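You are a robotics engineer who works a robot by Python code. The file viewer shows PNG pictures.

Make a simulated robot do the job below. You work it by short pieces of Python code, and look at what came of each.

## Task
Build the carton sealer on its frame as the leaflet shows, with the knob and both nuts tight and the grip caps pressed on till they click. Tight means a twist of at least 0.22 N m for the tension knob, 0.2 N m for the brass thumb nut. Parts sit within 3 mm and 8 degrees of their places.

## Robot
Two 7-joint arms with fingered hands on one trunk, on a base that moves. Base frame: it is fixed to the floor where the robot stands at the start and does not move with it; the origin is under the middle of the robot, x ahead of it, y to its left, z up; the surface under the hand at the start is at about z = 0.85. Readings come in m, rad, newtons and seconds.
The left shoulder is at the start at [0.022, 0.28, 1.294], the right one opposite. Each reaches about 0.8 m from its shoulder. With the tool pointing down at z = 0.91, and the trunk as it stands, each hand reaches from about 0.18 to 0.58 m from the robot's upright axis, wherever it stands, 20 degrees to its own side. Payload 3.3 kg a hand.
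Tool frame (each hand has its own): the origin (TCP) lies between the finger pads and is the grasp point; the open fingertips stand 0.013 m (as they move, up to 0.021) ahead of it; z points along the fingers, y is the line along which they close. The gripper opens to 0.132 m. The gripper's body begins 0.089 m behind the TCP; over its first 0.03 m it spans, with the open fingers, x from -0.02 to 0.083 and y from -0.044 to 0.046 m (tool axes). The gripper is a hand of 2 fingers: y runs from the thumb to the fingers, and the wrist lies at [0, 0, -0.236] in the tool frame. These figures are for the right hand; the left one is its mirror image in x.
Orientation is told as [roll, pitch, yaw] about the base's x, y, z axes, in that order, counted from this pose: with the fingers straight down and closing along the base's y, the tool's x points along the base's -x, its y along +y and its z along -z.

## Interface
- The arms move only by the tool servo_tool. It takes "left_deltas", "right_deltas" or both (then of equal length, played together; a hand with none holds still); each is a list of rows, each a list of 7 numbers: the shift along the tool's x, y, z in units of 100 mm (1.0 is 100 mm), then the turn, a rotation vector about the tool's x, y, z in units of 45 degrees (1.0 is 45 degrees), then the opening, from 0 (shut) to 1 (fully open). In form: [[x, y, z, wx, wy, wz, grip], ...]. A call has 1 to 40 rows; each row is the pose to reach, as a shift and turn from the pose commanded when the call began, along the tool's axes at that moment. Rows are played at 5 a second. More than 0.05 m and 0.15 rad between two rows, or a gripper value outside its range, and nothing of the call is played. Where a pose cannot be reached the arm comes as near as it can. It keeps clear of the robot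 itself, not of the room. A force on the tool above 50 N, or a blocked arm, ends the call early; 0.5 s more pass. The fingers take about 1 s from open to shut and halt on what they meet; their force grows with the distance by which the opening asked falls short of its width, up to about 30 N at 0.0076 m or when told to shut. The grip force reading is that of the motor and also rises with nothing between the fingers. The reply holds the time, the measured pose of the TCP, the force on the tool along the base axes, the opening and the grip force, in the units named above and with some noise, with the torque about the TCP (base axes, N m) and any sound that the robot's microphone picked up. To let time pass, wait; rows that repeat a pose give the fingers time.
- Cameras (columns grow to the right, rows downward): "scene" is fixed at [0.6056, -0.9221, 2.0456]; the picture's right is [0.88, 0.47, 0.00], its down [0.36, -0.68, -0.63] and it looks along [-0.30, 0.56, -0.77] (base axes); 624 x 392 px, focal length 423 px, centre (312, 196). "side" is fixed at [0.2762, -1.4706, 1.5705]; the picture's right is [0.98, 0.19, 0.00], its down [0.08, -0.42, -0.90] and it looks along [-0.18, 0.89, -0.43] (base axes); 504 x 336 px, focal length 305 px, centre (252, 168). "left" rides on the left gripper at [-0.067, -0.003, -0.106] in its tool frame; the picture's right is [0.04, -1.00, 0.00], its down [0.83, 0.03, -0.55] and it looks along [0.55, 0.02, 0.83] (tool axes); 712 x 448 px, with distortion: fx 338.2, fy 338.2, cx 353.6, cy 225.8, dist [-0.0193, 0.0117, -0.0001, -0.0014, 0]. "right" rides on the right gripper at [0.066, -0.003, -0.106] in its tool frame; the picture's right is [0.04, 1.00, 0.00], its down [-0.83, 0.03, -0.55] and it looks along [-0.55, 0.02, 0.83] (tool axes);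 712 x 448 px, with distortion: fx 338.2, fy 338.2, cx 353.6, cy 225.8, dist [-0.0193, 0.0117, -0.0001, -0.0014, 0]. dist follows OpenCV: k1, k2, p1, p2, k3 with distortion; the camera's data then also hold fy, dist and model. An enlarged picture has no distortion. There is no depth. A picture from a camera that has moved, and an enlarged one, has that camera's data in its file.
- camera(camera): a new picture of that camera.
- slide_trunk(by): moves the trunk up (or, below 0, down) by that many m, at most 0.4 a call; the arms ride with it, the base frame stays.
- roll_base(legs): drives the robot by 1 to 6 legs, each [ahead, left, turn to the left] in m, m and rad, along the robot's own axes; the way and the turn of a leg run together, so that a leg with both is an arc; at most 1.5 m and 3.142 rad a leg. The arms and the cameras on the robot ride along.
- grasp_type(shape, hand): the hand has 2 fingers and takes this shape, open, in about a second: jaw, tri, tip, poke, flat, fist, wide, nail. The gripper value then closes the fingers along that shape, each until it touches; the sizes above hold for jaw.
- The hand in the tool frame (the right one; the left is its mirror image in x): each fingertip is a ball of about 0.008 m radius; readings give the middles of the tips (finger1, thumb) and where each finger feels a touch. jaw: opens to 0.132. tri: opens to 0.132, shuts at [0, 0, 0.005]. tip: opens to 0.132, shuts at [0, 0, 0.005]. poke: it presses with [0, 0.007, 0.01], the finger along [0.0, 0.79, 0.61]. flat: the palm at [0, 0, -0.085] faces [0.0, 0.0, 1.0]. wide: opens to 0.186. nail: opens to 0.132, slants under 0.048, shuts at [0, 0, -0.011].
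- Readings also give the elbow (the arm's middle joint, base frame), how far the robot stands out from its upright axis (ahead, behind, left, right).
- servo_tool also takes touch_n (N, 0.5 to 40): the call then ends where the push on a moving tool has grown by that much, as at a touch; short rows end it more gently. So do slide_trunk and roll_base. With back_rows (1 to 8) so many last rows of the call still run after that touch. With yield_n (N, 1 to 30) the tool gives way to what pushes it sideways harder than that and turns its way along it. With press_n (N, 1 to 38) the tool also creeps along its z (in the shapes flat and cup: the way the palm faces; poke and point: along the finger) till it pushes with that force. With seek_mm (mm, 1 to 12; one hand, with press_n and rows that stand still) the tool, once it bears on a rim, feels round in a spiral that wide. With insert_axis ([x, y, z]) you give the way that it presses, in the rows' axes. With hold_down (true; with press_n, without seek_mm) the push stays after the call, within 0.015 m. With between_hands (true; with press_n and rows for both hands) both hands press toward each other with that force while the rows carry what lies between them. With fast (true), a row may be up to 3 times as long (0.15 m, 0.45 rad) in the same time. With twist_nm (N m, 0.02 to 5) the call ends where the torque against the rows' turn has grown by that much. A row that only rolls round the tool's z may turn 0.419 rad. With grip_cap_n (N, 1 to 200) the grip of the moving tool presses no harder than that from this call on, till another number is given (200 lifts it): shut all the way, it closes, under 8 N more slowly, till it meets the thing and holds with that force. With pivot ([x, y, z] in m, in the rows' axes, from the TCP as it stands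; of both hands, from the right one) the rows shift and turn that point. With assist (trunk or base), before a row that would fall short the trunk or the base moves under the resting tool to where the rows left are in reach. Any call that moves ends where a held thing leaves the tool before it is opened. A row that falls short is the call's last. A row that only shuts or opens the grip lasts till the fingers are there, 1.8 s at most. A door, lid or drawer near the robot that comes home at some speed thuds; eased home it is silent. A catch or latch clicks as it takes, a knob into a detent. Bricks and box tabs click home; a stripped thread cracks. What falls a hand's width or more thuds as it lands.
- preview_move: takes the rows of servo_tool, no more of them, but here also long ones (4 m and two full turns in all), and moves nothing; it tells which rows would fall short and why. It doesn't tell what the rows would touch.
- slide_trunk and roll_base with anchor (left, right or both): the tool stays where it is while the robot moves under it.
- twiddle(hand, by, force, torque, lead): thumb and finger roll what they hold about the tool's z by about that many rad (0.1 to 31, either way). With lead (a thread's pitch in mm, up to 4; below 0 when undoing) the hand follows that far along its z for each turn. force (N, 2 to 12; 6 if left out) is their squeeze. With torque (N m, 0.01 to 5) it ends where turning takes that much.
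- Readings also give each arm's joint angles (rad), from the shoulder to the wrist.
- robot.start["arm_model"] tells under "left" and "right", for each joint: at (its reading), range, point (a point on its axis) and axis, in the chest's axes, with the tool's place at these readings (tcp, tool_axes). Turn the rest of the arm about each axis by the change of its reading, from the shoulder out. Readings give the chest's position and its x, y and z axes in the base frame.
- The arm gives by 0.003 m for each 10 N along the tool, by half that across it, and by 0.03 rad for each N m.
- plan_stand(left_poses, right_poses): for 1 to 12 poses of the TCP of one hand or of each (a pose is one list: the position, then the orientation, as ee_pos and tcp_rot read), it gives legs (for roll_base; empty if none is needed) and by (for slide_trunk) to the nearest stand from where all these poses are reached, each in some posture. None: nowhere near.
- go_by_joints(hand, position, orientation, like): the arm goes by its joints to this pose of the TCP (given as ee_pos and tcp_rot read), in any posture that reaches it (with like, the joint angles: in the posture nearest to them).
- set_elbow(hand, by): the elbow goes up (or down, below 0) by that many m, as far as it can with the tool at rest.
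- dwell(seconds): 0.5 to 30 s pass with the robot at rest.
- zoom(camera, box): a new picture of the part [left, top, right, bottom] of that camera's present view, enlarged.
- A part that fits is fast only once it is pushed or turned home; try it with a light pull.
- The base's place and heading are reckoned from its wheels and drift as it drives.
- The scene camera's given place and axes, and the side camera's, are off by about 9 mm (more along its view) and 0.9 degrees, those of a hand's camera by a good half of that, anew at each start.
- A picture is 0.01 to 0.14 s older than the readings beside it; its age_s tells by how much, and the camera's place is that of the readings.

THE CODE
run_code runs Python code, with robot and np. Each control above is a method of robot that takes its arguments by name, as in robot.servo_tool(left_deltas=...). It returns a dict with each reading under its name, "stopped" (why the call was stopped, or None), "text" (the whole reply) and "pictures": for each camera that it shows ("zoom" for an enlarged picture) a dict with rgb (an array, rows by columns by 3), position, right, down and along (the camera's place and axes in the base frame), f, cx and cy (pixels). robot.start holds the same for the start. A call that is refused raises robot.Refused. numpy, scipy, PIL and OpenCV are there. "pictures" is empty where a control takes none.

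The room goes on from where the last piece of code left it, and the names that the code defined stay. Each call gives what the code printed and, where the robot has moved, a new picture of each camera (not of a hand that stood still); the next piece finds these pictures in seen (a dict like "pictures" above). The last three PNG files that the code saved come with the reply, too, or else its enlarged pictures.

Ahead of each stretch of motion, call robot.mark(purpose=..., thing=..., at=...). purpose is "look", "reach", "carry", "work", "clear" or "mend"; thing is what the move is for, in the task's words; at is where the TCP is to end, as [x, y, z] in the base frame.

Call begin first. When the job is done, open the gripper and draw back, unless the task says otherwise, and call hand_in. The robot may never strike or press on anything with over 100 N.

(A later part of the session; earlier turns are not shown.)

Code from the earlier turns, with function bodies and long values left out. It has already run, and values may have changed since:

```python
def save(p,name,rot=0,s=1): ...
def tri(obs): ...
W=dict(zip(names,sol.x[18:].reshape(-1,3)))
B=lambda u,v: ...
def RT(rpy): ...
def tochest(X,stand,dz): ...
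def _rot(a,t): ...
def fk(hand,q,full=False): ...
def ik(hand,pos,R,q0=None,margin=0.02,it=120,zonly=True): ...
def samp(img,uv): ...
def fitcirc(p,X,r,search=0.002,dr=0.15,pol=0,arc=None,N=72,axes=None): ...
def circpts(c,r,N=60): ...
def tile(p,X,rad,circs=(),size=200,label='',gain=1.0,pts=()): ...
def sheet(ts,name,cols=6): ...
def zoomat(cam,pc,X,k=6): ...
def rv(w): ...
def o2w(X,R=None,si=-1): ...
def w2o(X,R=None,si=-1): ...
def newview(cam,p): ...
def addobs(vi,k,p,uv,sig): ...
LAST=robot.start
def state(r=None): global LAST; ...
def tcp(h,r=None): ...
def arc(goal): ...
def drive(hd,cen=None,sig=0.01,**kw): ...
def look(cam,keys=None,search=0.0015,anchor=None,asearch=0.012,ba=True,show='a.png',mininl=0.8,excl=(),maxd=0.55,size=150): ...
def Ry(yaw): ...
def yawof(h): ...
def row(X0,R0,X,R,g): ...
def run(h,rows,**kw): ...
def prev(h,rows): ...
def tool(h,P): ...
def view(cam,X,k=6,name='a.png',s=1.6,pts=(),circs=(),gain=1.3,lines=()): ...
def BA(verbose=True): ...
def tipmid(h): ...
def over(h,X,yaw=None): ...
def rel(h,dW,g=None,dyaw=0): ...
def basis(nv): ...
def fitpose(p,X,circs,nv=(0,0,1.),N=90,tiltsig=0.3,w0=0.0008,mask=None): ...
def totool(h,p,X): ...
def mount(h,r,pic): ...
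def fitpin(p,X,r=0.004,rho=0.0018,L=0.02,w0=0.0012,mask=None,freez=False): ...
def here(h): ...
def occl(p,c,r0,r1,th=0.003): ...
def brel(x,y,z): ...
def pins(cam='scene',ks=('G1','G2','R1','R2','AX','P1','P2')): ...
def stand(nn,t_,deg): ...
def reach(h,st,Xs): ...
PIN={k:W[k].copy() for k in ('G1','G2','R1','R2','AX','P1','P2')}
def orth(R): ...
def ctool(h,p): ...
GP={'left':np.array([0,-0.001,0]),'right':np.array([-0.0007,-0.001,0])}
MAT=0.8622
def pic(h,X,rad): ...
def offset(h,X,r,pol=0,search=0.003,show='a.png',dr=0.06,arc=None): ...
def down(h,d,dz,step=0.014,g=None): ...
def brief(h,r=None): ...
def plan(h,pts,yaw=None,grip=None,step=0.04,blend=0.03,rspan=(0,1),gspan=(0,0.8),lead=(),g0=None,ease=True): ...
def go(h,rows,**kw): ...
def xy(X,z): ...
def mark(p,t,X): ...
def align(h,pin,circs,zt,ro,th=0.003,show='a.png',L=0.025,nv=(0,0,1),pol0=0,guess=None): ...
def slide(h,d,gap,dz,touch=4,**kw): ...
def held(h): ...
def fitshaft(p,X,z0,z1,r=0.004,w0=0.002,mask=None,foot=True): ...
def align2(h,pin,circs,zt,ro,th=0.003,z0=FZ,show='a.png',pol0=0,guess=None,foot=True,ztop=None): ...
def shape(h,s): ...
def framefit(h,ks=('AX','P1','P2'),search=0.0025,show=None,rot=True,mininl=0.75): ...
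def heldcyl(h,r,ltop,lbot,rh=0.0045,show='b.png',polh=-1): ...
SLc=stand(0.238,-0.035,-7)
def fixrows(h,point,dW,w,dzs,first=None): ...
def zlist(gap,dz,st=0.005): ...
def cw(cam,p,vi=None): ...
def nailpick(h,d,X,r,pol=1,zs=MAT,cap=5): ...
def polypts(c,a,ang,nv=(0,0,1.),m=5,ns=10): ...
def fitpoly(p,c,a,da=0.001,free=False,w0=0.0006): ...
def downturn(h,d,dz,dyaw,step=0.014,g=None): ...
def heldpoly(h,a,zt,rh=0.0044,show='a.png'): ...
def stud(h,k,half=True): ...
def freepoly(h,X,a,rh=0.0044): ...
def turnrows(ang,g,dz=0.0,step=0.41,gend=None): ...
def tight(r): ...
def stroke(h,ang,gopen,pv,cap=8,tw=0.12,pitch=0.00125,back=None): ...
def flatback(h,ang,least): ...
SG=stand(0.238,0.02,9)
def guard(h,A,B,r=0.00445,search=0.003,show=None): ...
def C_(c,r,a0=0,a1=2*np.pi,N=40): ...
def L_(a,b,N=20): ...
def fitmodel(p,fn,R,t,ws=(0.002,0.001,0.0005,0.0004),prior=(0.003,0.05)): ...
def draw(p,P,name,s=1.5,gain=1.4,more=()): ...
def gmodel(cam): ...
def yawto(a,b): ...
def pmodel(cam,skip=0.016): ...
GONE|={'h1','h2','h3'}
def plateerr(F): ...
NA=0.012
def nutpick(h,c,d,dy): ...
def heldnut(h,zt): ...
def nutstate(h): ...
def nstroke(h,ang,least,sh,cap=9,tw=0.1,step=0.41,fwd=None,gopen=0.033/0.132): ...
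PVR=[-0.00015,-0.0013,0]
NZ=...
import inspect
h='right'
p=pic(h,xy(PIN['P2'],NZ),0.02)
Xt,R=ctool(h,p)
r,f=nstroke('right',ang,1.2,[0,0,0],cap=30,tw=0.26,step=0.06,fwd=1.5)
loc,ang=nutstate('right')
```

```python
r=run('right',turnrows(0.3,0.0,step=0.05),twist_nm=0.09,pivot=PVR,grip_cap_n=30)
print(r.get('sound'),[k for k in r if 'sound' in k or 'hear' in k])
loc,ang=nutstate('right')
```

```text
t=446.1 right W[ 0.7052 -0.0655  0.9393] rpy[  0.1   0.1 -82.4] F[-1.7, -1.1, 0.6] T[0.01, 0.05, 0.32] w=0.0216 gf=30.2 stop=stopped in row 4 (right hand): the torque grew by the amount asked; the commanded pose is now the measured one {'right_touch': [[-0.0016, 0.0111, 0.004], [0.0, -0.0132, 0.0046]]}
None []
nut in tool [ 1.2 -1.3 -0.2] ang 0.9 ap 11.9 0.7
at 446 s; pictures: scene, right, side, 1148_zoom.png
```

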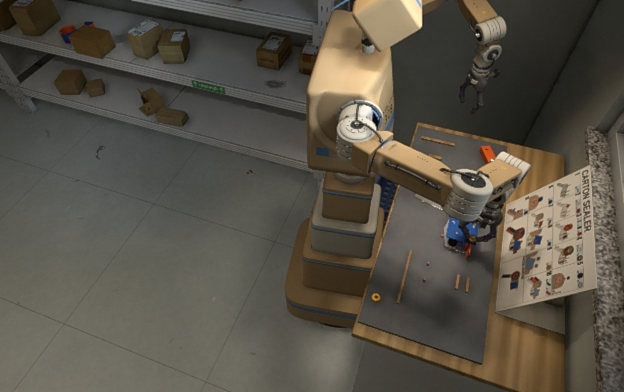

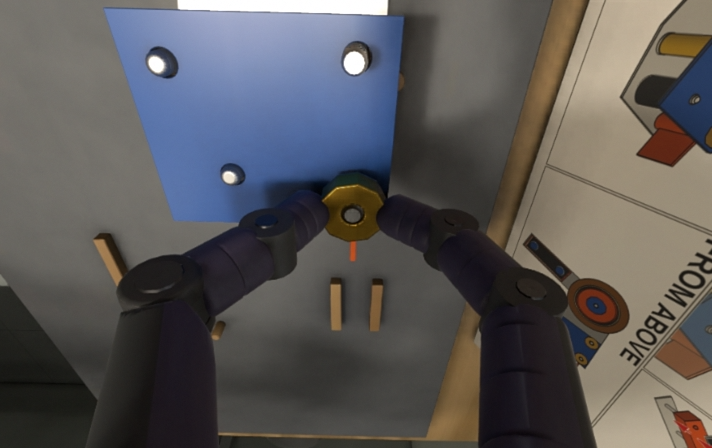

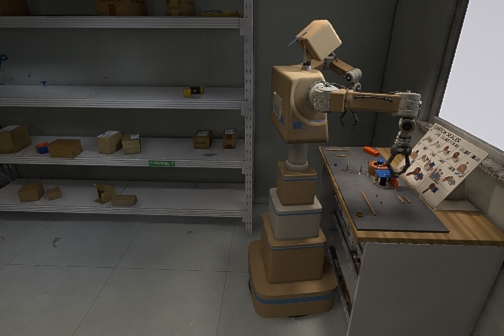

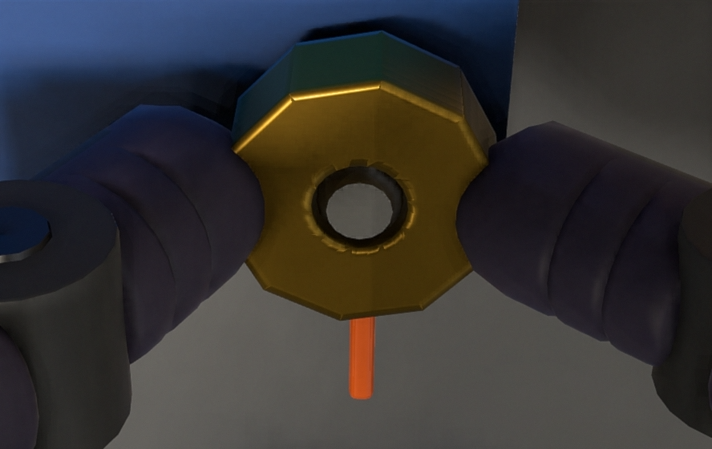

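```python
h='right'; GONE.add('nut2') if isinstance(GONE,set) else GONE.append('nut2'); print(GONE)
X0=tcp(h)[0]; N1=xy(W['nut1'],0.912)
def planturn(h,pts,dyaw,**kw):
    """as plan, but the turn is told as a signed angle (deg, may be over 180)"""
    return None
rows=plan(h,[xy(X0,0.99),xy(N1,0.965),N1],yaw=75,grip=0.04/0.132,g0=0.036/0.132,step=0.035,blend=0.04,rspan=(0.07,0.95),lead=(0,0.004,0.014))
print(len(rows)); print(np.array(rows).round(2)[[0,1,2,3,4,5,10,-1]])
print(robot.preview_move(right_deltas=rows)['text'])
```

```text
{'w2', 'tape', 'knob', 'R1', 'w3', 'hub', 'AX', 'G1', 'disc', 'blk', 'sw', 'R2', 'nut2', 'brass', 'spring', 'P2', 'h3', 'w4', 'w1', 'gdB', 'P1', 'h2', 'h1', 'G2', 'gdA'}
26
[[ 0.    0.    0.    0.    0.    0.    0.27]
 [ 0.    0.   -0.04  0.    0.    0.    0.27]
 [ 0.    0.   -0.14  0.    0.    0.    0.27]
 [-0.01 -0.01 -0.24  0.    0.    0.    0.27]
 [-0.07 -0.06 -0.41  0.    0.   -0.01  0.28]
 [-0.21 -0.18 -0.48  0.    0.   -0.19  0.28]
 [-0.93 -0.8  -0.42  0.    0.   -1.11  0.29]
 [-2.68 -2.28  0.27  0.    0.   -3.5   0.3 ]]
right hand would fall short: row 20, 21, 22, 23, 24, 25, 26 (row 20: joint 3, 5 at its end (1 is at the shoulder); short by 0.02 m and 0.14 rad; another posture of the arm reaches the last pose; with assist the robot looks for a place from which the rows are in reach)
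right fingertips at the last pose, as now bent (base frame): [[0.504, -0.354, 0.91], [0.536, -0.363, 0.91]]
at 446 s; pictures: scene, side
```

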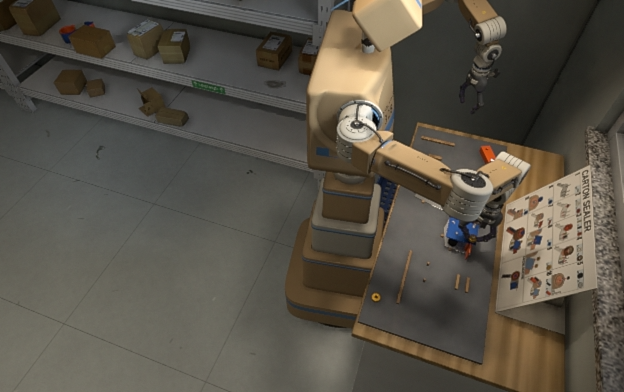

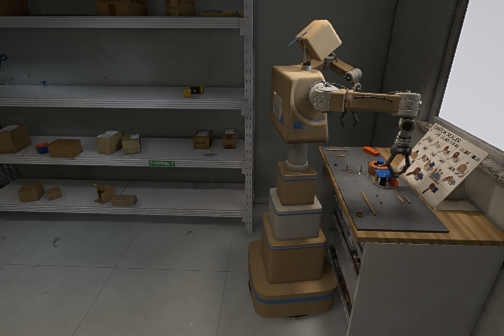

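```python
for yw in (-80,-40,0,30,60,90):
    rows=plan(h,[xy(X0,0.99),xy(N1,0.965),N1,xy(N1,0.878)],yaw=yw,grip=0.04/0.132,g0=0.036/0.132,step=0.035,blend=0.04,rspan=(0.07,0.85),lead=(0,0.004,0.014))
    print(yw,len(rows),robot.preview_move(right_deltas=rows)['text'].split('\n')[0][:260])
print([(j['at'],j['range']) for j in robot.start['arm_model']['right']['joints']] if 'joints' in robot.start['arm_model']['right'] else robot.start['arm_model']['right'])
print(LAST['right_joint angles'])
print(SG, SLc)
```

```text
-80 17 right hand would fall short: row 12, 13, 14, 15, 16, 17 (row 12: joint 3, 5 at its end (1 is at the shoulder); short by 0.01 m and 0.0 rad; another posture of the arm reaches the last pose; with assist the robot looks for a place from which the rows are in rea
-40 17 right hand would fall short: row 12, 13, 14, 15, 16, 17 (row 12: joint 3, 5 at its end (1 is at the shoulder); short by 0.01 m and 0.017 rad; another posture of the arm reaches the last pose; with assist the robot looks for a place from which the rows are in r
0 17 right hand would fall short: row 12, 13, 14, 15, 16, 17 (row 12: joint 3, 5 at its end (1 is at the shoulder); short by 0.01 m and 0.035 rad; another posture of the arm reaches the last pose; with assist the robot looks for a place from which the rows are in r
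30 22 right hand would fall short: row 16, 17, 18, 19, 20, 21 (row 16: joint 3, 5 at its end (1 is at the shoulder); short by 0.025 m and 0.14 rad; another posture of the arm reaches the last pose; with assist the robot looks for a place from which the rows are in r
60 27 right hand would fall short: row 19, 20, 21, 22, 23, 24 (row 19: joint 5 at its end (1 is at the shoulder); short by 0.015 m and 0.105 rad; another posture of the arm reaches the last pose; with assist the robot looks for a place from which the rows are in rea
90 31 right hand would fall short: row 22, 23, 24, 25, 26, 27, 28, 29 (row 22: joint 3, 5 at its end (1 is at the shoulder); short by 0.018 m and 0.14 rad; another posture of the arm reaches the last pose; with assist the robot looks for a place from which the rows 
{'at': [2.32391, 0.17471, -2.09003, 1.30079, -1.46189, 0.79238, 0.97215], 'range': [[-1.15192, 2.96706], [-0.40143, 2.56563], [-2.56563, 2.56563], [0.03491, 2.51327], [-1.46608, 1.46608], [-2.00713, 2.00713], [-3.00197, 3.00197]], 'point': [[0.0151, -0.2143, 0.0009], [0.0151, -0.2803, 0.0009], [0.0777, -0.2955, 0.06], [0.2363, -0.3068, 0.1905], [0.3762, -0.164, 0.1976], [0.4186, -0.1924, 0.1485], [0.4194, -0.1924, 0.0935]], 'axis': [[0.0, -1.0, -0.0001], [0.6866, 0.0001, -0.727], [0.7159, -0.1739, 0.6762], [-0.5334, 0.4885, 0.6905], [0.5699, -0.3957, 0.7202], [0.5634, 0.8261, 0.0081], [0.0143, 0.0, -0.9999]], 'slides': [False, False, False, False, False, False, False], 'tcp': [0.422, -0.1924, -0.0878], 'tool_axes': [[-0.9999, -0.0001, -0.0143], [-0.0001, 1.0, 0.0], [0.0143, 0.0, -0.9999]]}
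[1.606, 0.55, -1.854, 1.574, -1.299, 0.023, 2.773]
[0.2327 0.0539 0.3011] [ 0.2406 -0.0005  0.0218]
at 446 s; pictures: scene, side
```

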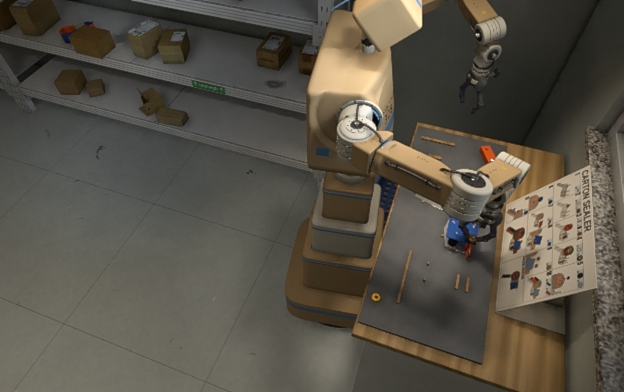

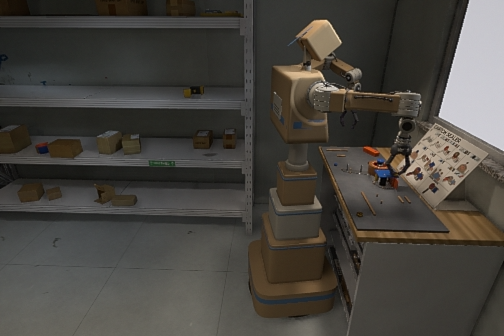

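```python
def reachz(h,st,Xs,dz):
    out=[]
    for X in Xs:
        p,Rz=tochest(X,st,dz); best=9
        for q0 in (None,LAST[h+'_joint angles'],np.array([1.6,0.6,-2.1,1.6,-1.1,0.,0])):
            q,e=ik(h,p,RT([0,0,0]),q0,margin=0.05); best=min(best,e)
            if e<3e-4: break
        out.append(int(best*1000))
    return out
Xs=[xy(W['nut1'],z) for z in (0.878,0.9,0.92,0.95)]+[xy(PIN['P1'],z) for z in (0.94,0.985)]
for dz in (0,0.03,0.06,0.09,0.12):
    print(dz,reachz(h,SG,Xs,dz))
for st in (stand(0.238,0.0,5),stand(0.238,-0.02,0),stand(0.238,-0.06,0),stand(0.238,0.02,0),SLc):
    print(st,reachz(h,st,Xs,0),reachz(h,st,Xs,0.05))
```

```text
0 [0, 0, 0, 0, 0, 0]
0.03 [0, 0, 0, 0, 0, 0]
0.06 [0, 0, 0, 0, 0, 0]
0.09 [0, 0, 0, 0, 0, 0]
0.12 [0, 0, 0, 0, 0, 0]
[0.2355 0.0342 0.2313] [0, 0, 0, 0, 0, 0] [0, 0, 0, 0, 0, 0]
[0.2384 0.0144 0.144 ] [0, 0, 0, 0, 0, 0] [0, 0, 0, 0, 0, 0]
[ 0.2441 -0.0252  0.144 ] [0, 0, 0, 0, 0, 0] [0, 0, 0, 0, 0, 0]
[0.2327 0.0539 0.144 ] [0, 0, 0, 0, 0, 0] [0, 0, 0, 0, 0, 0]
[ 0.2406 -0.0005  0.0218] [0, 0, 0, 0, 6, 2] [0, 0, 0, 0, 13, 6]
at 446 s; pictures: none, as the robot has not moved
```

```python
import re
def pv(rows,h='right'):
    t=robot.preview_move(**{h+'_deltas':rows})['text'].split('\n')[0]
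    return 'ok' if 'every row' in t else t[29:150]
for yw in (-60,0,75,95):
  for name,pts in dict(a=[xy(X0,0.985),[0.64,-0.30,0.93],xy(N1,0.905)],b=[xy(X0,0.985),[0.66,-0.36,0.93],xy(N1,0.905)],c=[xy(X0,0.985),[0.60,-0.43,0.92],xy(N1,0.905)],d=[xy(X0,0.985),xy(N1,0.925),xy(N1,0.9)],e=[xy(X0,0.985),xy(N1,0.905),xy(N1,0.878)]).items():
    rows=plan(h,pts,yaw=yw,grip=0.04/0.132,g0=0.036/0.132,step=0.035,blend=0.06,rspan=(0.07,0.95),lead=(0,0.004,0.014))
    print(yw,name,len(rows),pv(rows))
```

```text
-60 a 16 ok
-60 b 17 ok
-60 c 18 ok
-60 d 16 ok
-60 e 16 ok
0 a 16 ok
0 b 17 ok
0 c 18 ok
0 d 16 ok
0 e 16 ok
75 a 26 ok
75 b 26 ok
75 c 26 ok
75 d 26 ok
75 e 26 ok
95 a 29 ok
95 b 29 ok
95 c 29 ok
95 d 29 ok
95 e 29 ok
at 446 s; pictures: scene, side
```

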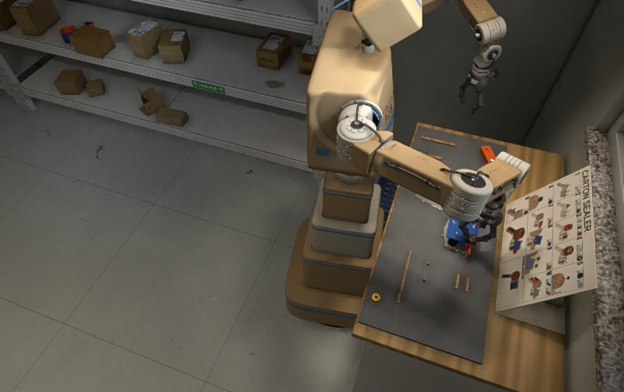

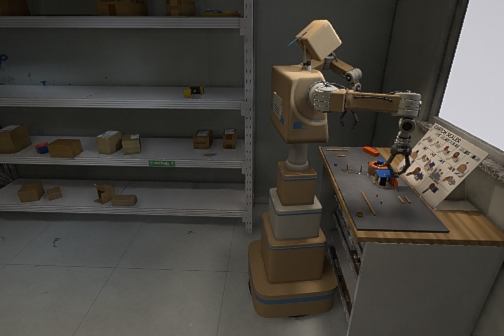

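```python
mark('reach','brass thumb nut',xy(N1,0.8785))
rows=plan(h,[xy(X0,0.985),xy(N1,0.922),xy(N1,0.903)],yaw=75,grip=0.04/0.132,g0=0.036/0.132,step=0.035,blend=0.06,rspan=(0.09,0.95),lead=(0,0.003,0.013))
go(h,rows,grip_cap_n=30)
k='nut1'; p=pic(h,W[k],0.021); ch=fitcirc(p,W[k],0.0044,0.004,0.1,-1)[0]; c,a_,ang,nv,inl=fitpoly(p,ch,0.012,0.0004)
Xt,R=ctool(h,p); dy=(np.degrees(ang)-np.degrees(np.arctan2(R[1,1],R[0,1]))+18)%36-18; d=c-(Xt+R@GP[h])
print(c,a_,inl,np.degrees(ang),dy,d*1000)
print(pv(downturn(h,d,0.8782-tcp(h)[0][2],dy,g=0.036/0.132)))
```

```text
t=453.3 right W[ 0.512  -0.3615  0.9048] rpy[ 0.1 -0.2 74.4] F[0.1, -0.7, -0.4] T[0.02, -0.01, -0.02] w=0.0369 gf=0.1 stop=None {}
[ 0.5135 -0.3596  0.8764] 0.012177755938852435 0.6444444444444445 11.247662075746339 -9.260830563177791 [  2.3656   2.5969 -29.0174]
ok
at 453 s; pictures: scene, right, side, 1183_zoom.png
```

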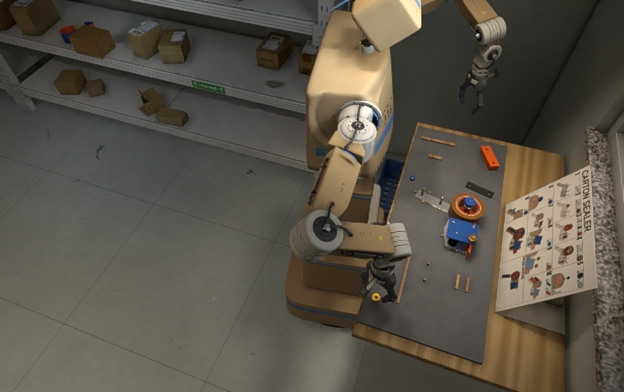

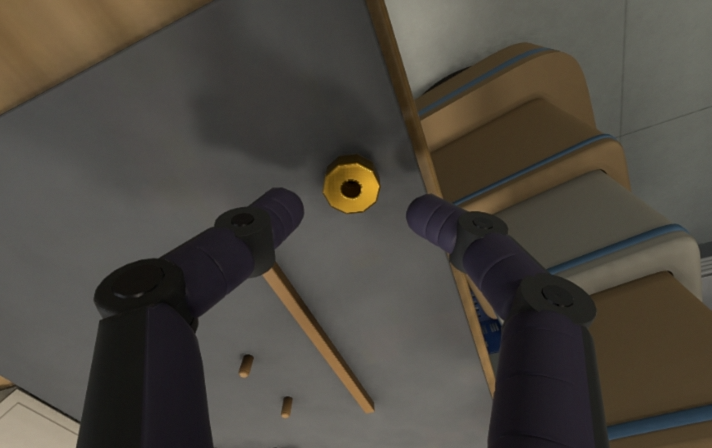

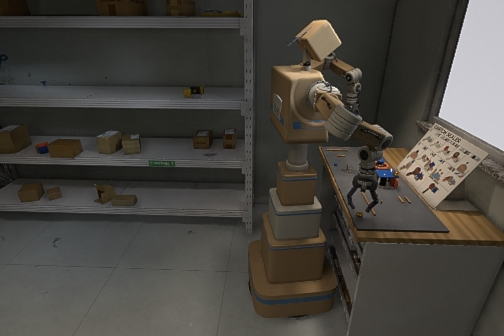

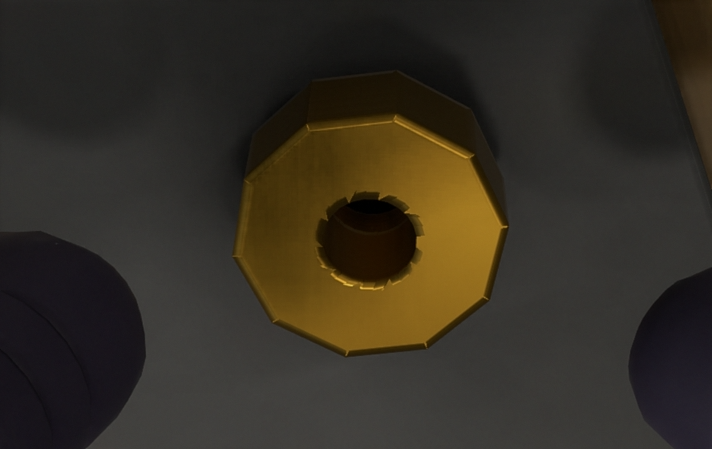

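```python
nutpick(h,c,d,dy)
LB=tcp(h)[0][2]-MAT; print(LB); GONE.add('nut1')
p,c,ang=heldnut(h,LB-0.0142)
```

```text
t=454.3 right W[ 0.5141 -0.3591  0.8792] rpy[ 0.3  0.1 65.6] F[0.1, -0.9, 0.1] T[0.01, 0.02, 0.0] w=0.034 gf=0.1 stop=None {}
[ 0.4686 -0.3433 -2.2391] 0.012105403418766111 0.8555555555555555
t=455.7 right W[ 0.5139 -0.3575  0.8784] rpy[ 0.3 -0.1 65.7] F[0.1, 0.4, -0.9] T[-0.01, -0.03, 0.0] w=0.0255 gf=11.7 stop=None {'right_mean force': [0.11, -0.16, -0.28], 'right_touch': [[-0.0009, 0.0109, 0.0044], [0.0001, -0.0134, 0.003]]}
0.016193415911797016
held [-0.8 -1.4  2. ] hole [-0.7 -1.4  2. ] apothem 12.49 0.68
at 456 s; pictures: scene, right, side, 1188_zoom.png, 1191_zoom.png
```

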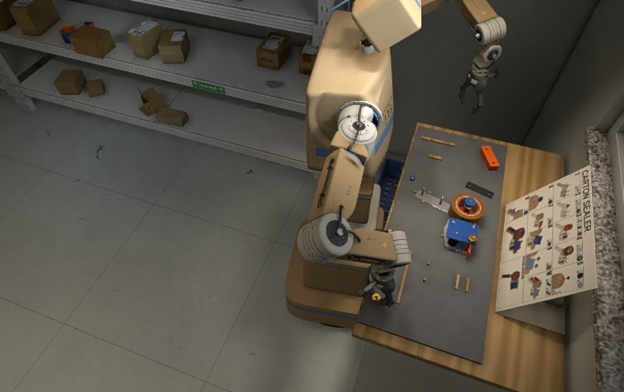

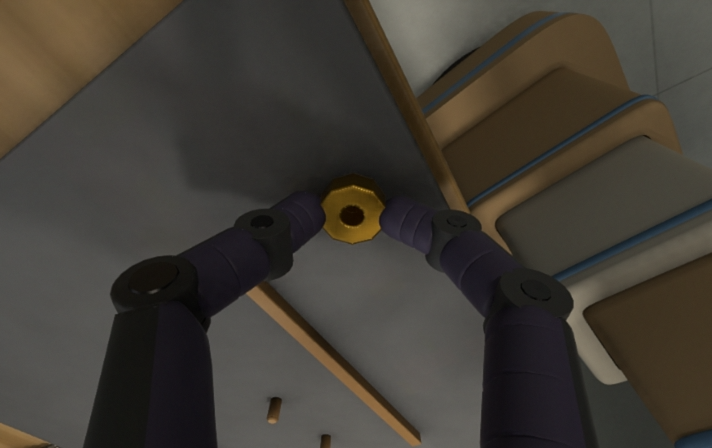

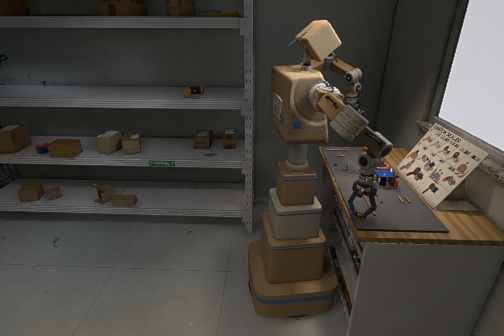

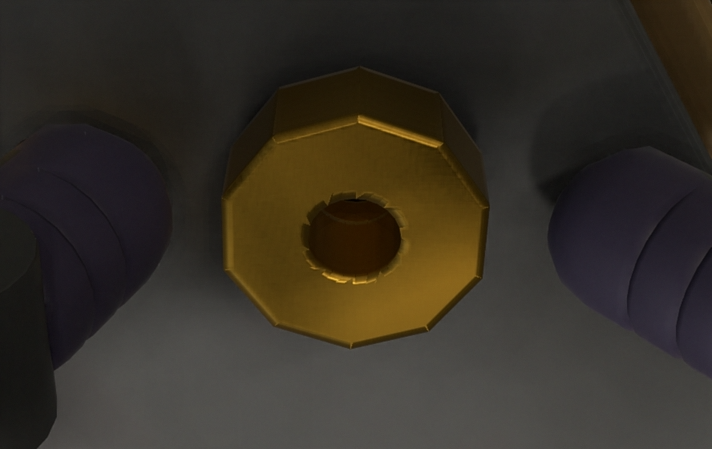

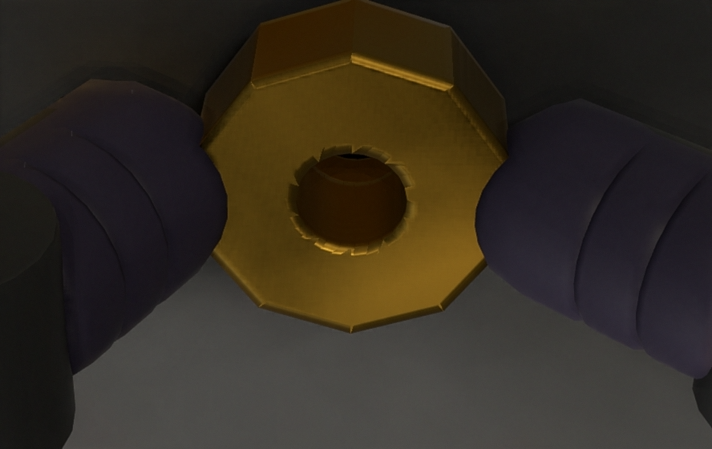

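```python
X0=tcp(h)[0]; YW=236
T=xy(PIN['P1'],0.98)-Ry(YW)@np.array([-0.0008,-0.0014,0])
rows=plan(h,[xy(X0,0.912),[0.64,-0.22,0.975],xy(T,0.995),T],yaw=YW,step=0.035,blend=0.06,rspan=(0.05,0.93),lead=(0.005,))
print(len(rows),pv(rows))
mark('carry','brass thumb nut',xy(T,0.945))
go(h,rows)
print(LAST["right joints allow a turn about the tool's z of"],held(h))
look('right',show=None)
p,c,ang=heldnut(h,LB-0.0142); q,Xp=stud(h,'P1'); print(c,Xp,(Xp-c)*1000)
```

```text
26 ok
t=462.0 right W[ 0.7026 -0.0162  0.9788] rpy[   0.5    0.2 -124.5] F[-0.4, -0.1, -0.4] T[0.02, 0.04, 0.02] w=0.0257 gf=11.8 stop=None {'right_touch': [[-0.0001, 0.0104, 0.0032], [-0.0005, -0.0124, 0.0027]]}
[5.76, -0.524] True
right view 33 ['pg2', 'pg3']
BA med 0.25 out [] drift [-3.6  0.4 -0.  -0.   0.  -7.7] view [ 0.3 -0.4  0.1 -0.4 -0.1  0.4]
held [-0.2 -1.   2. ] hole [-0.1 -1.   2. ] apothem 12.28 0.71
P1 [ 0.6966 -0.015   0.9383] 6.0 0.9
[ 0.7015 -0.0172  0.9763] [ 0.6966 -0.015   0.9383] [ -4.8799   2.2067 -37.9617]
at 462 s; pictures: scene, right, side, 1201_zoom.png, 1203_zoom.png, 1205_zoom.png
```

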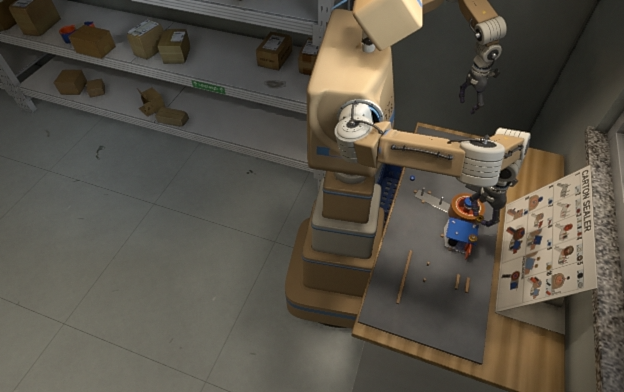

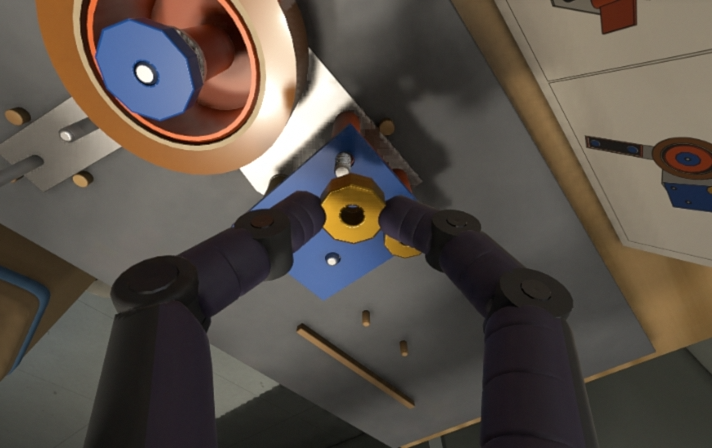

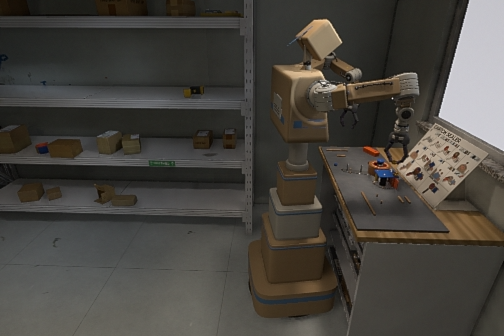

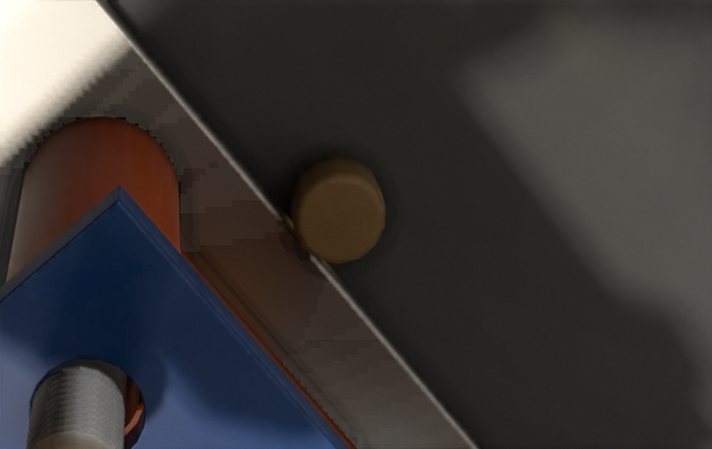

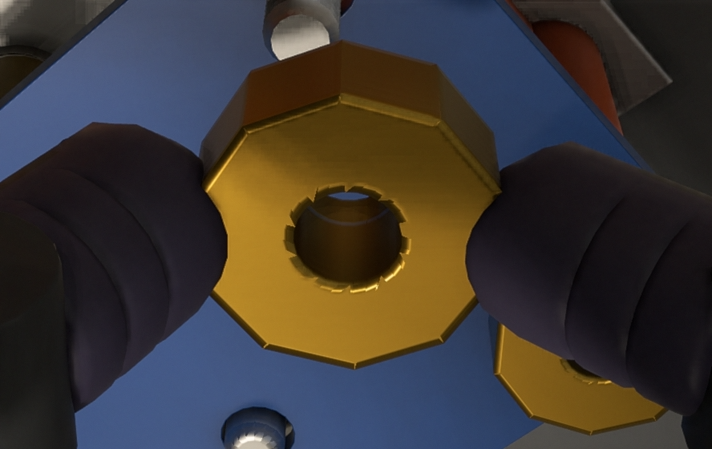

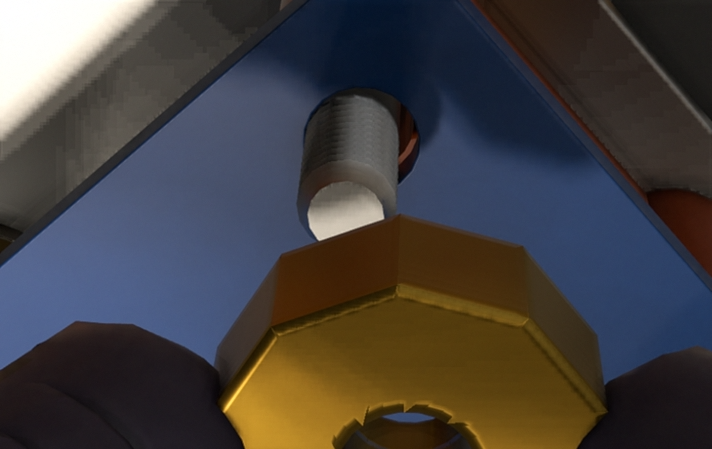

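```python
cb=c-[0,0,0.0142]; dW=Xp-cb; gap=-dW[2]
run(h,fixrows(h,cb,dW,[0,0,0],[-(gap-0.003)*u for u in (0.3,0.65,0.9,1.0)],first=3))
p,c,ang=heldnut(h,LB-0.0142); print(c,Xp,(Xp-c)*1000)
view('side',xy(PIN['P1'],0.945),6,'s.png'); view('scene',xy(PIN['P1'],0.945),6,'c.png')
```

```text
t=463.3 right W[ 0.6978 -0.0143  0.9572] rpy[   0.5    0.1 -124.5] F[-0.1, 0.1, -0.4] T[0.02, -0.01, -0.01] w=0.0257 gf=11.9 stop=None {'right_touch': [[-0.0002, 0.0105, 0.0031], [-0.0002, -0.0135, 0.003]]}
held [-0.5 -1.1  2. ] hole [-0.5 -1.2  2. ] apothem 11.97 0.8
[ 0.6972 -0.0158  0.9546] [ 0.6966 -0.015   0.9383] [ -0.518    0.7383 -16.3015]
at 463 s; pictures: scene, right, side, s.png, c.png
```

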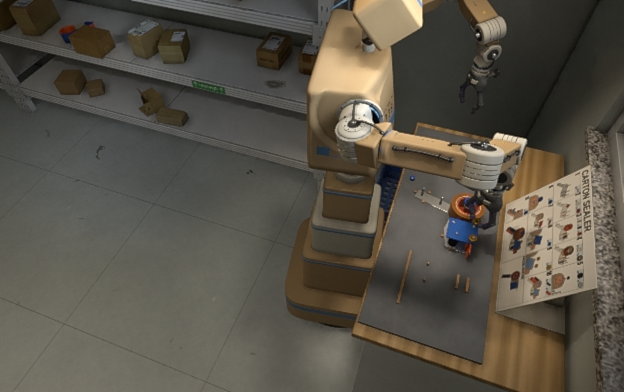

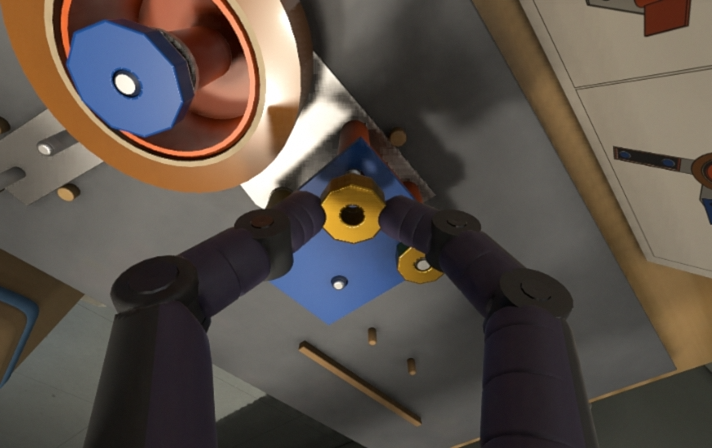

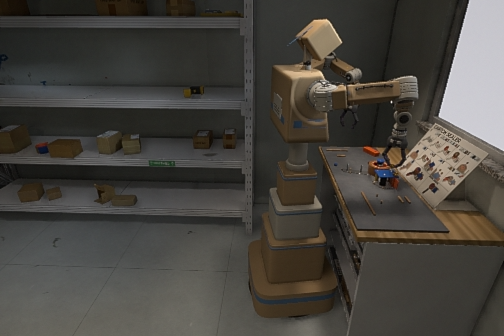

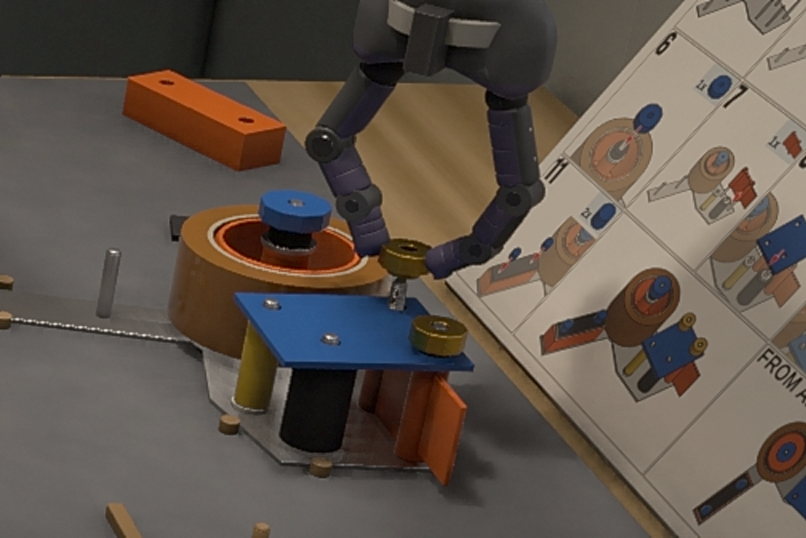

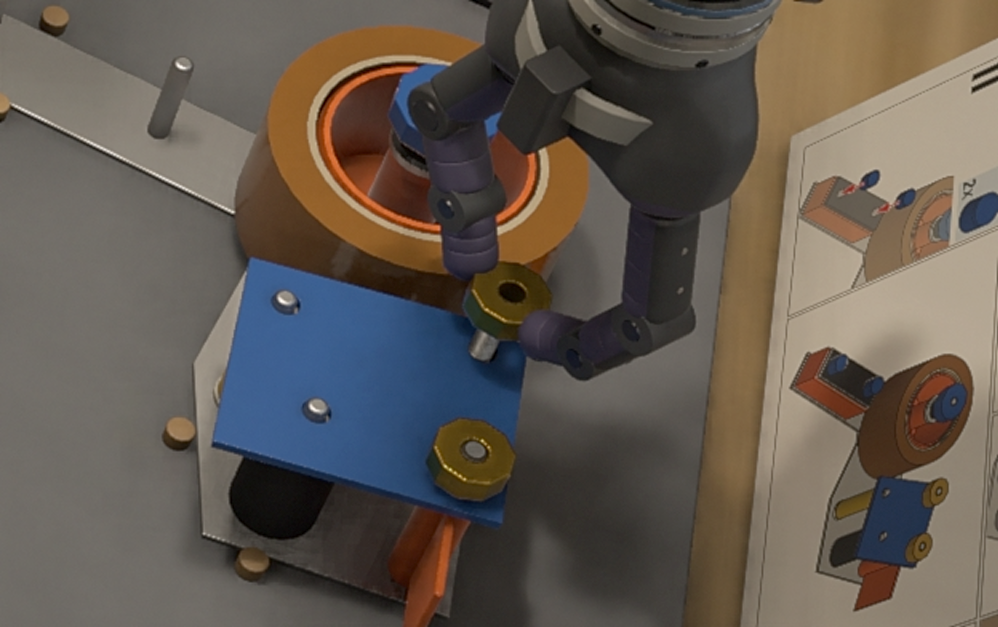

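```python
cb=c-[0,0,0.0142]; dW=np.array([-0.0007,0.0007,0])
r=run(h,fixrows(h,cb,dW,[0,0,0],[-0.0008-0.0018*i for i in range(8)],first=1),touch_n=5)
p,c,ang=heldnut(h,LB-0.0142); print(c,(Xp-c)*1000)
```

```text
t=465.2 right W[ 0.6968 -0.0152  0.9435] rpy[   0.5    0.1 -124.5] F[0.8, -0.8, 1.5] T[0.04, -0.02, 0.01] w=0.0255 gf=11.9 stop=None {'right_touch': [[-0.0006, 0.0119, 0.0045], [0.0006, -0.0125, 0.0031]]}
held [-0.6 -0.9  2. ] hole [-0.6 -0.9  2. ] apothem 11.86 0.82
[ 0.6961 -0.0162  0.9422] [ 0.5727  1.1809 -3.8451]
at 465 s; pictures: scene, right, side, 1219_zoom.png
```

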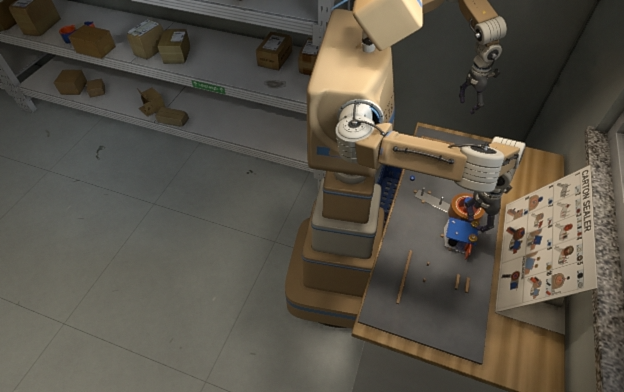

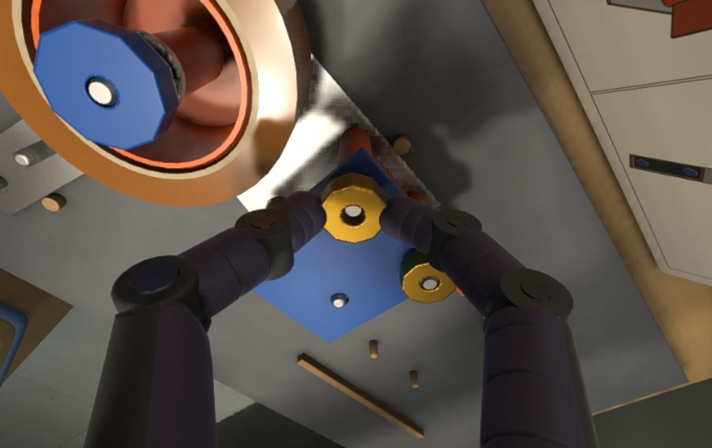

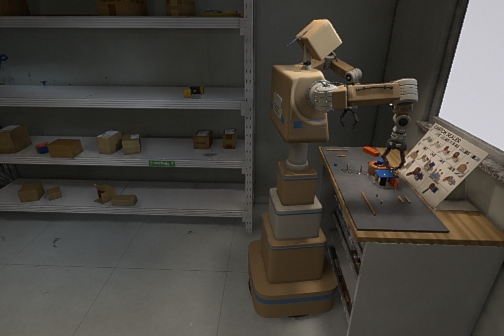

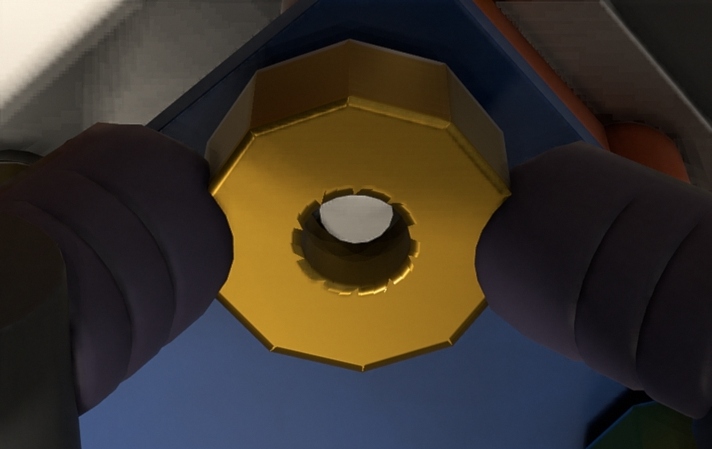

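```python
mark('work','brass thumb nut',tcp(h)[0])
NZ=0.9425
r=run(h,turnrows(5.55,0.0,dz=0.0,step=0.38),press_n=3,twist_nm=0.12,pivot=[-0.0004,-0.0012,0])
print(LAST["right joints allow a turn about the tool's z of"])
NZ-=0.0011
loc,ang=nutstate(h)
view('side',xy(PIN['P1'],0.945),6,'s.png');
```

```text
t=469.0 right W[ 0.6962 -0.0133  0.9424] rpy[  0.2  -0.5 -82.7] F[2.3, -2.2, 2.5] T[0.04, -0.01, 0.02] w=0.0255 gf=11.8 stop=None {'right_touch': [[0.0003, 0.0115, 0.0039], [0.0004, -0.0115, 0.003]]}
[0.175, -6.109]
nut in tool [-0.5 -0.5  0.1] ang 13.2 ap 12.17 0.72
at 469 s; pictures: scene, right, side, s.png
```

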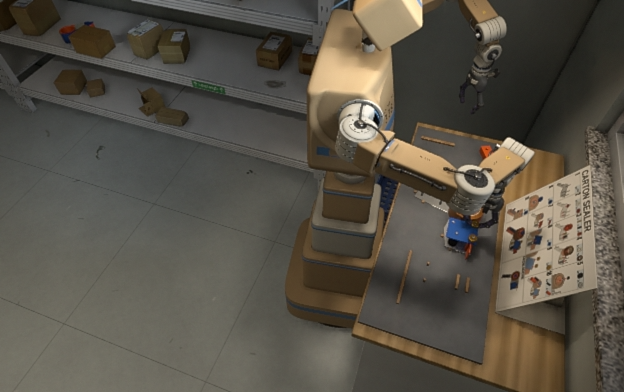

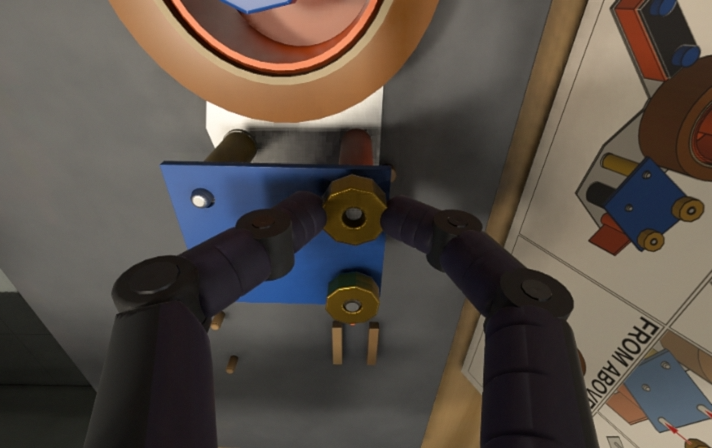

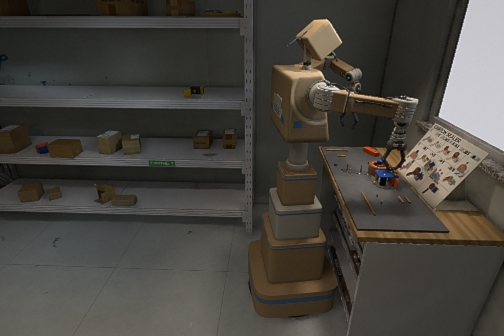

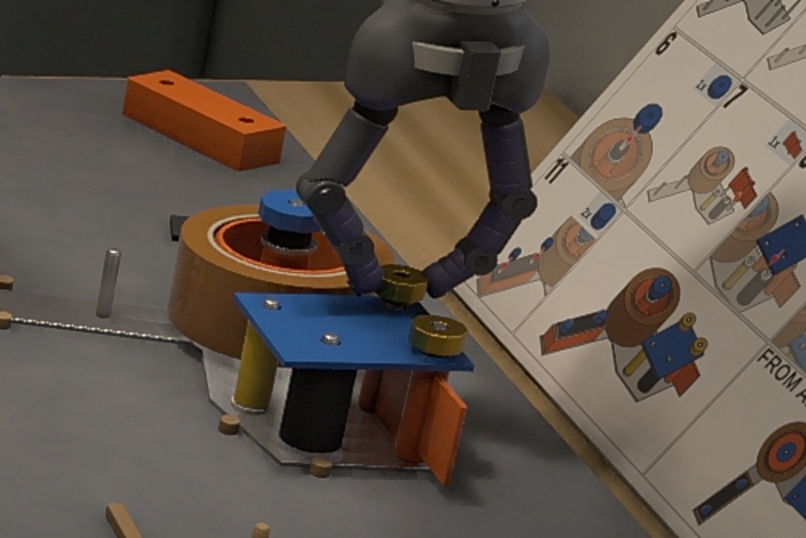

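```python
Xt=tcp(h)[0]
ps=view('side',xy(PIN['P1'],0.95),12,'s.png',gain=2.0); pc_=view('scene',xy(PIN['P1'],0.95),10,'c.png',gain=2.0)
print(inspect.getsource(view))
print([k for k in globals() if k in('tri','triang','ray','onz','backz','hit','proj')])
```

```text
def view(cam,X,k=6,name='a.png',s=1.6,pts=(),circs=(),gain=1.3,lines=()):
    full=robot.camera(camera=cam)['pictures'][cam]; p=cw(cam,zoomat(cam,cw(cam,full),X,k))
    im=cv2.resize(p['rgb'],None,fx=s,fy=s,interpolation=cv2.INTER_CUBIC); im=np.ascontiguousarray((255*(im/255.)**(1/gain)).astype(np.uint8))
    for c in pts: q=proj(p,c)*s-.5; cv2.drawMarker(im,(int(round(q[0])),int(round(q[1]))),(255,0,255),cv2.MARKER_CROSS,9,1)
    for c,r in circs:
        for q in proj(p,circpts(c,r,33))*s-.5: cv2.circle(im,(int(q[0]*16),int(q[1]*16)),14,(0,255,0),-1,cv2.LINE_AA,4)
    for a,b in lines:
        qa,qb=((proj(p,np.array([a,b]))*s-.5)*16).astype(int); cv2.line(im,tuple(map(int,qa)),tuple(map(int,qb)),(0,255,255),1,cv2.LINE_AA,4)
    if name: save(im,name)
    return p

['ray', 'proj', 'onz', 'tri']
at 469 s; pictures: s.png, c.png
```

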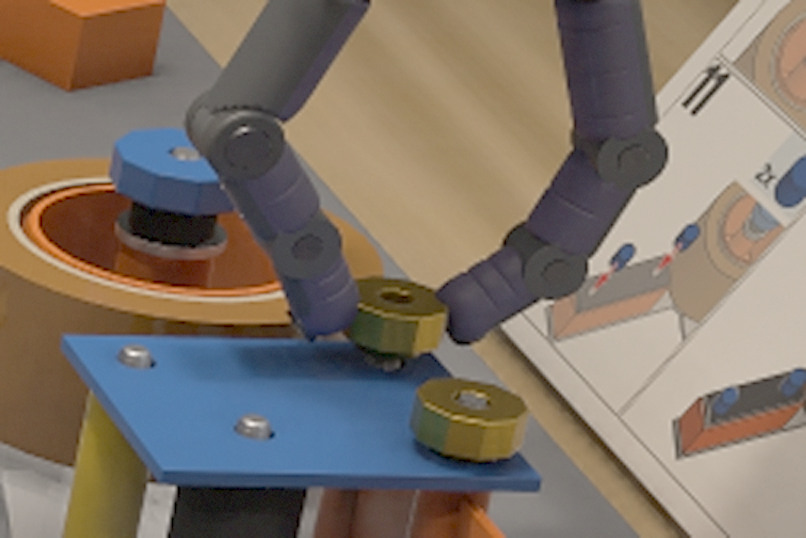

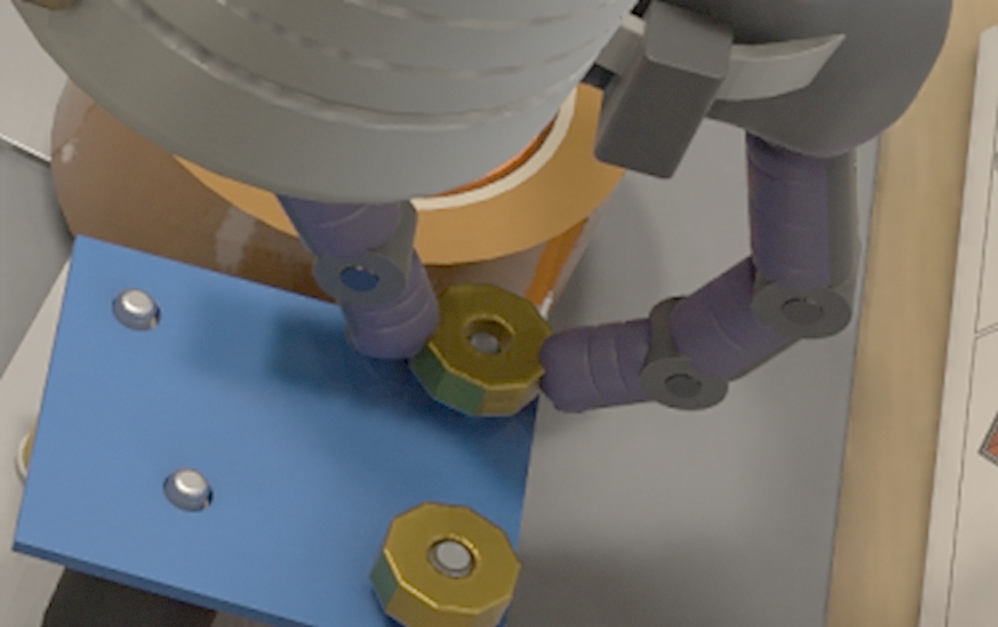

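```python
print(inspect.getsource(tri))
Xt,R=tcp(h)
for name,a,b in [('f1 distal',(556,272),(682,384)),('thumb distal',(307,246),(359,278)),('f1 mid',(632,158),(801,310)),('nut1 top',(396,298),(490,335)),('nut2 top',(471,400),(452,557))]:
    X=tri([(ps,(np.array(a)+.5)/1.6),(pc_,(np.array(b)+.5)/1.6)]); X=X[0] if isinstance(X,tuple) else X
    print(name,X,(R.T@(X-Xt)*1000).round(1))
```

```text
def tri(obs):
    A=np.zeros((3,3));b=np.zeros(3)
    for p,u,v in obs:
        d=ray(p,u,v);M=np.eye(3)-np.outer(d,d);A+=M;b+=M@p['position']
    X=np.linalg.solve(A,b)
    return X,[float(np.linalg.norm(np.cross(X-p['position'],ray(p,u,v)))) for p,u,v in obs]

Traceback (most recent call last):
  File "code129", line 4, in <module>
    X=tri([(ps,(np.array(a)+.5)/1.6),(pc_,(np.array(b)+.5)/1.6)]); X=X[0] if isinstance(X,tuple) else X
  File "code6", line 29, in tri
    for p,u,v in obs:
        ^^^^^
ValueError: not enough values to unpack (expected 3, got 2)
at 469 s; pictures: none, as the robot has not moved
```

```python
for name,a,b in [('f1 distal',(556,272),(682,384)),('thumb distal',(307,246),(359,278)),('f1 mid',(632,158),(801,310)),('nut1 top',(396,298),(490,335)),('nut2 top',(471,400),(452,557))]:
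    X,e=tri([(ps,*((np.array(a)+.5)/1.6)),(pc_,*((np.array(b)+.5)/1.6))])
    print(name,X,(R.T@(X-Xt)*1000).round(1),np.round(e,4))
```

```text
f1 distal [ 0.7323 -0.0189  0.9535] [-10.3  35.  -11. ] [0. 0.]
thumb distal [ 0.6699 -0.0284  0.9593] [-11.7 -28.  -16.9] [0.0002 0.0002]
f1 mid [ 0.7443 -0.018   0.9856] [-11.1  47.1 -43. ] [0.0001 0.0001]
nut1 top [ 0.6973 -0.0146  0.9411] [-1.5  0.9  1.3] [0.0001 0.0001]
nut2 top [ 0.7049 -0.0668  0.9376] [-54.1   1.7   5.2] [0.0002 0.0002]
at 469 s; pictures: none, as the robot has not moved
```

```python
NZ=0.9411
r,f=nstroke(h,ang,5.2,[-0.0007,0.001,-0.0003],cap=11,tw=0.12,step=0.38,gopen=0.032/0.132)
print(np.degrees(f),LAST["right joints allow a turn about the tool's z of"])
NZ-=0.00125*f/6.283
loc,ang=nutstate(h)
```

```text
t=473.3 right W[ 0.6985 -0.0154  0.9415] rpy[   0.3   -0.3 -112.4] F[0.7, 0.8, -1.0] T[0.0, -0.03, 0.02] w=0.0325 gf=0.2 stop=None {}
t=474.6 right W[ 0.6982 -0.0153  0.9414] rpy[   0.5   -0.2 -112.7] F[-0.4, 0.2, 0.2] T[-0.02, 0.0, -0.03] w=0.0223 gf=6.7 stop=None {'right_mean force': [-0.02, -0.01, 0.19], 'right_touch': [[0.001, 0.012, 0.0048], [-0.0007, -0.0141, 0.0036]]}
t=478.7 right W[ 0.697  -0.0149  0.9405] rpy[ -0.   -0.3 -82.6] F[0.5, 0.7, 0.2] T[0.01, -0.01, 0.08] w=0.0215 gf=11.1 stop=None {'right_touch': [[0.0014, 0.0111, 0.0046], [-0.0008, -0.0133, 0.0042]]}
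329.72307424360645 [0.175, -6.109]
nut in tool [-1.2 -0.9  0.2] ang 16.1 ap 12.22 0.68
at 479 s; pictures: scene, right, side, 1236_zoom.png
```

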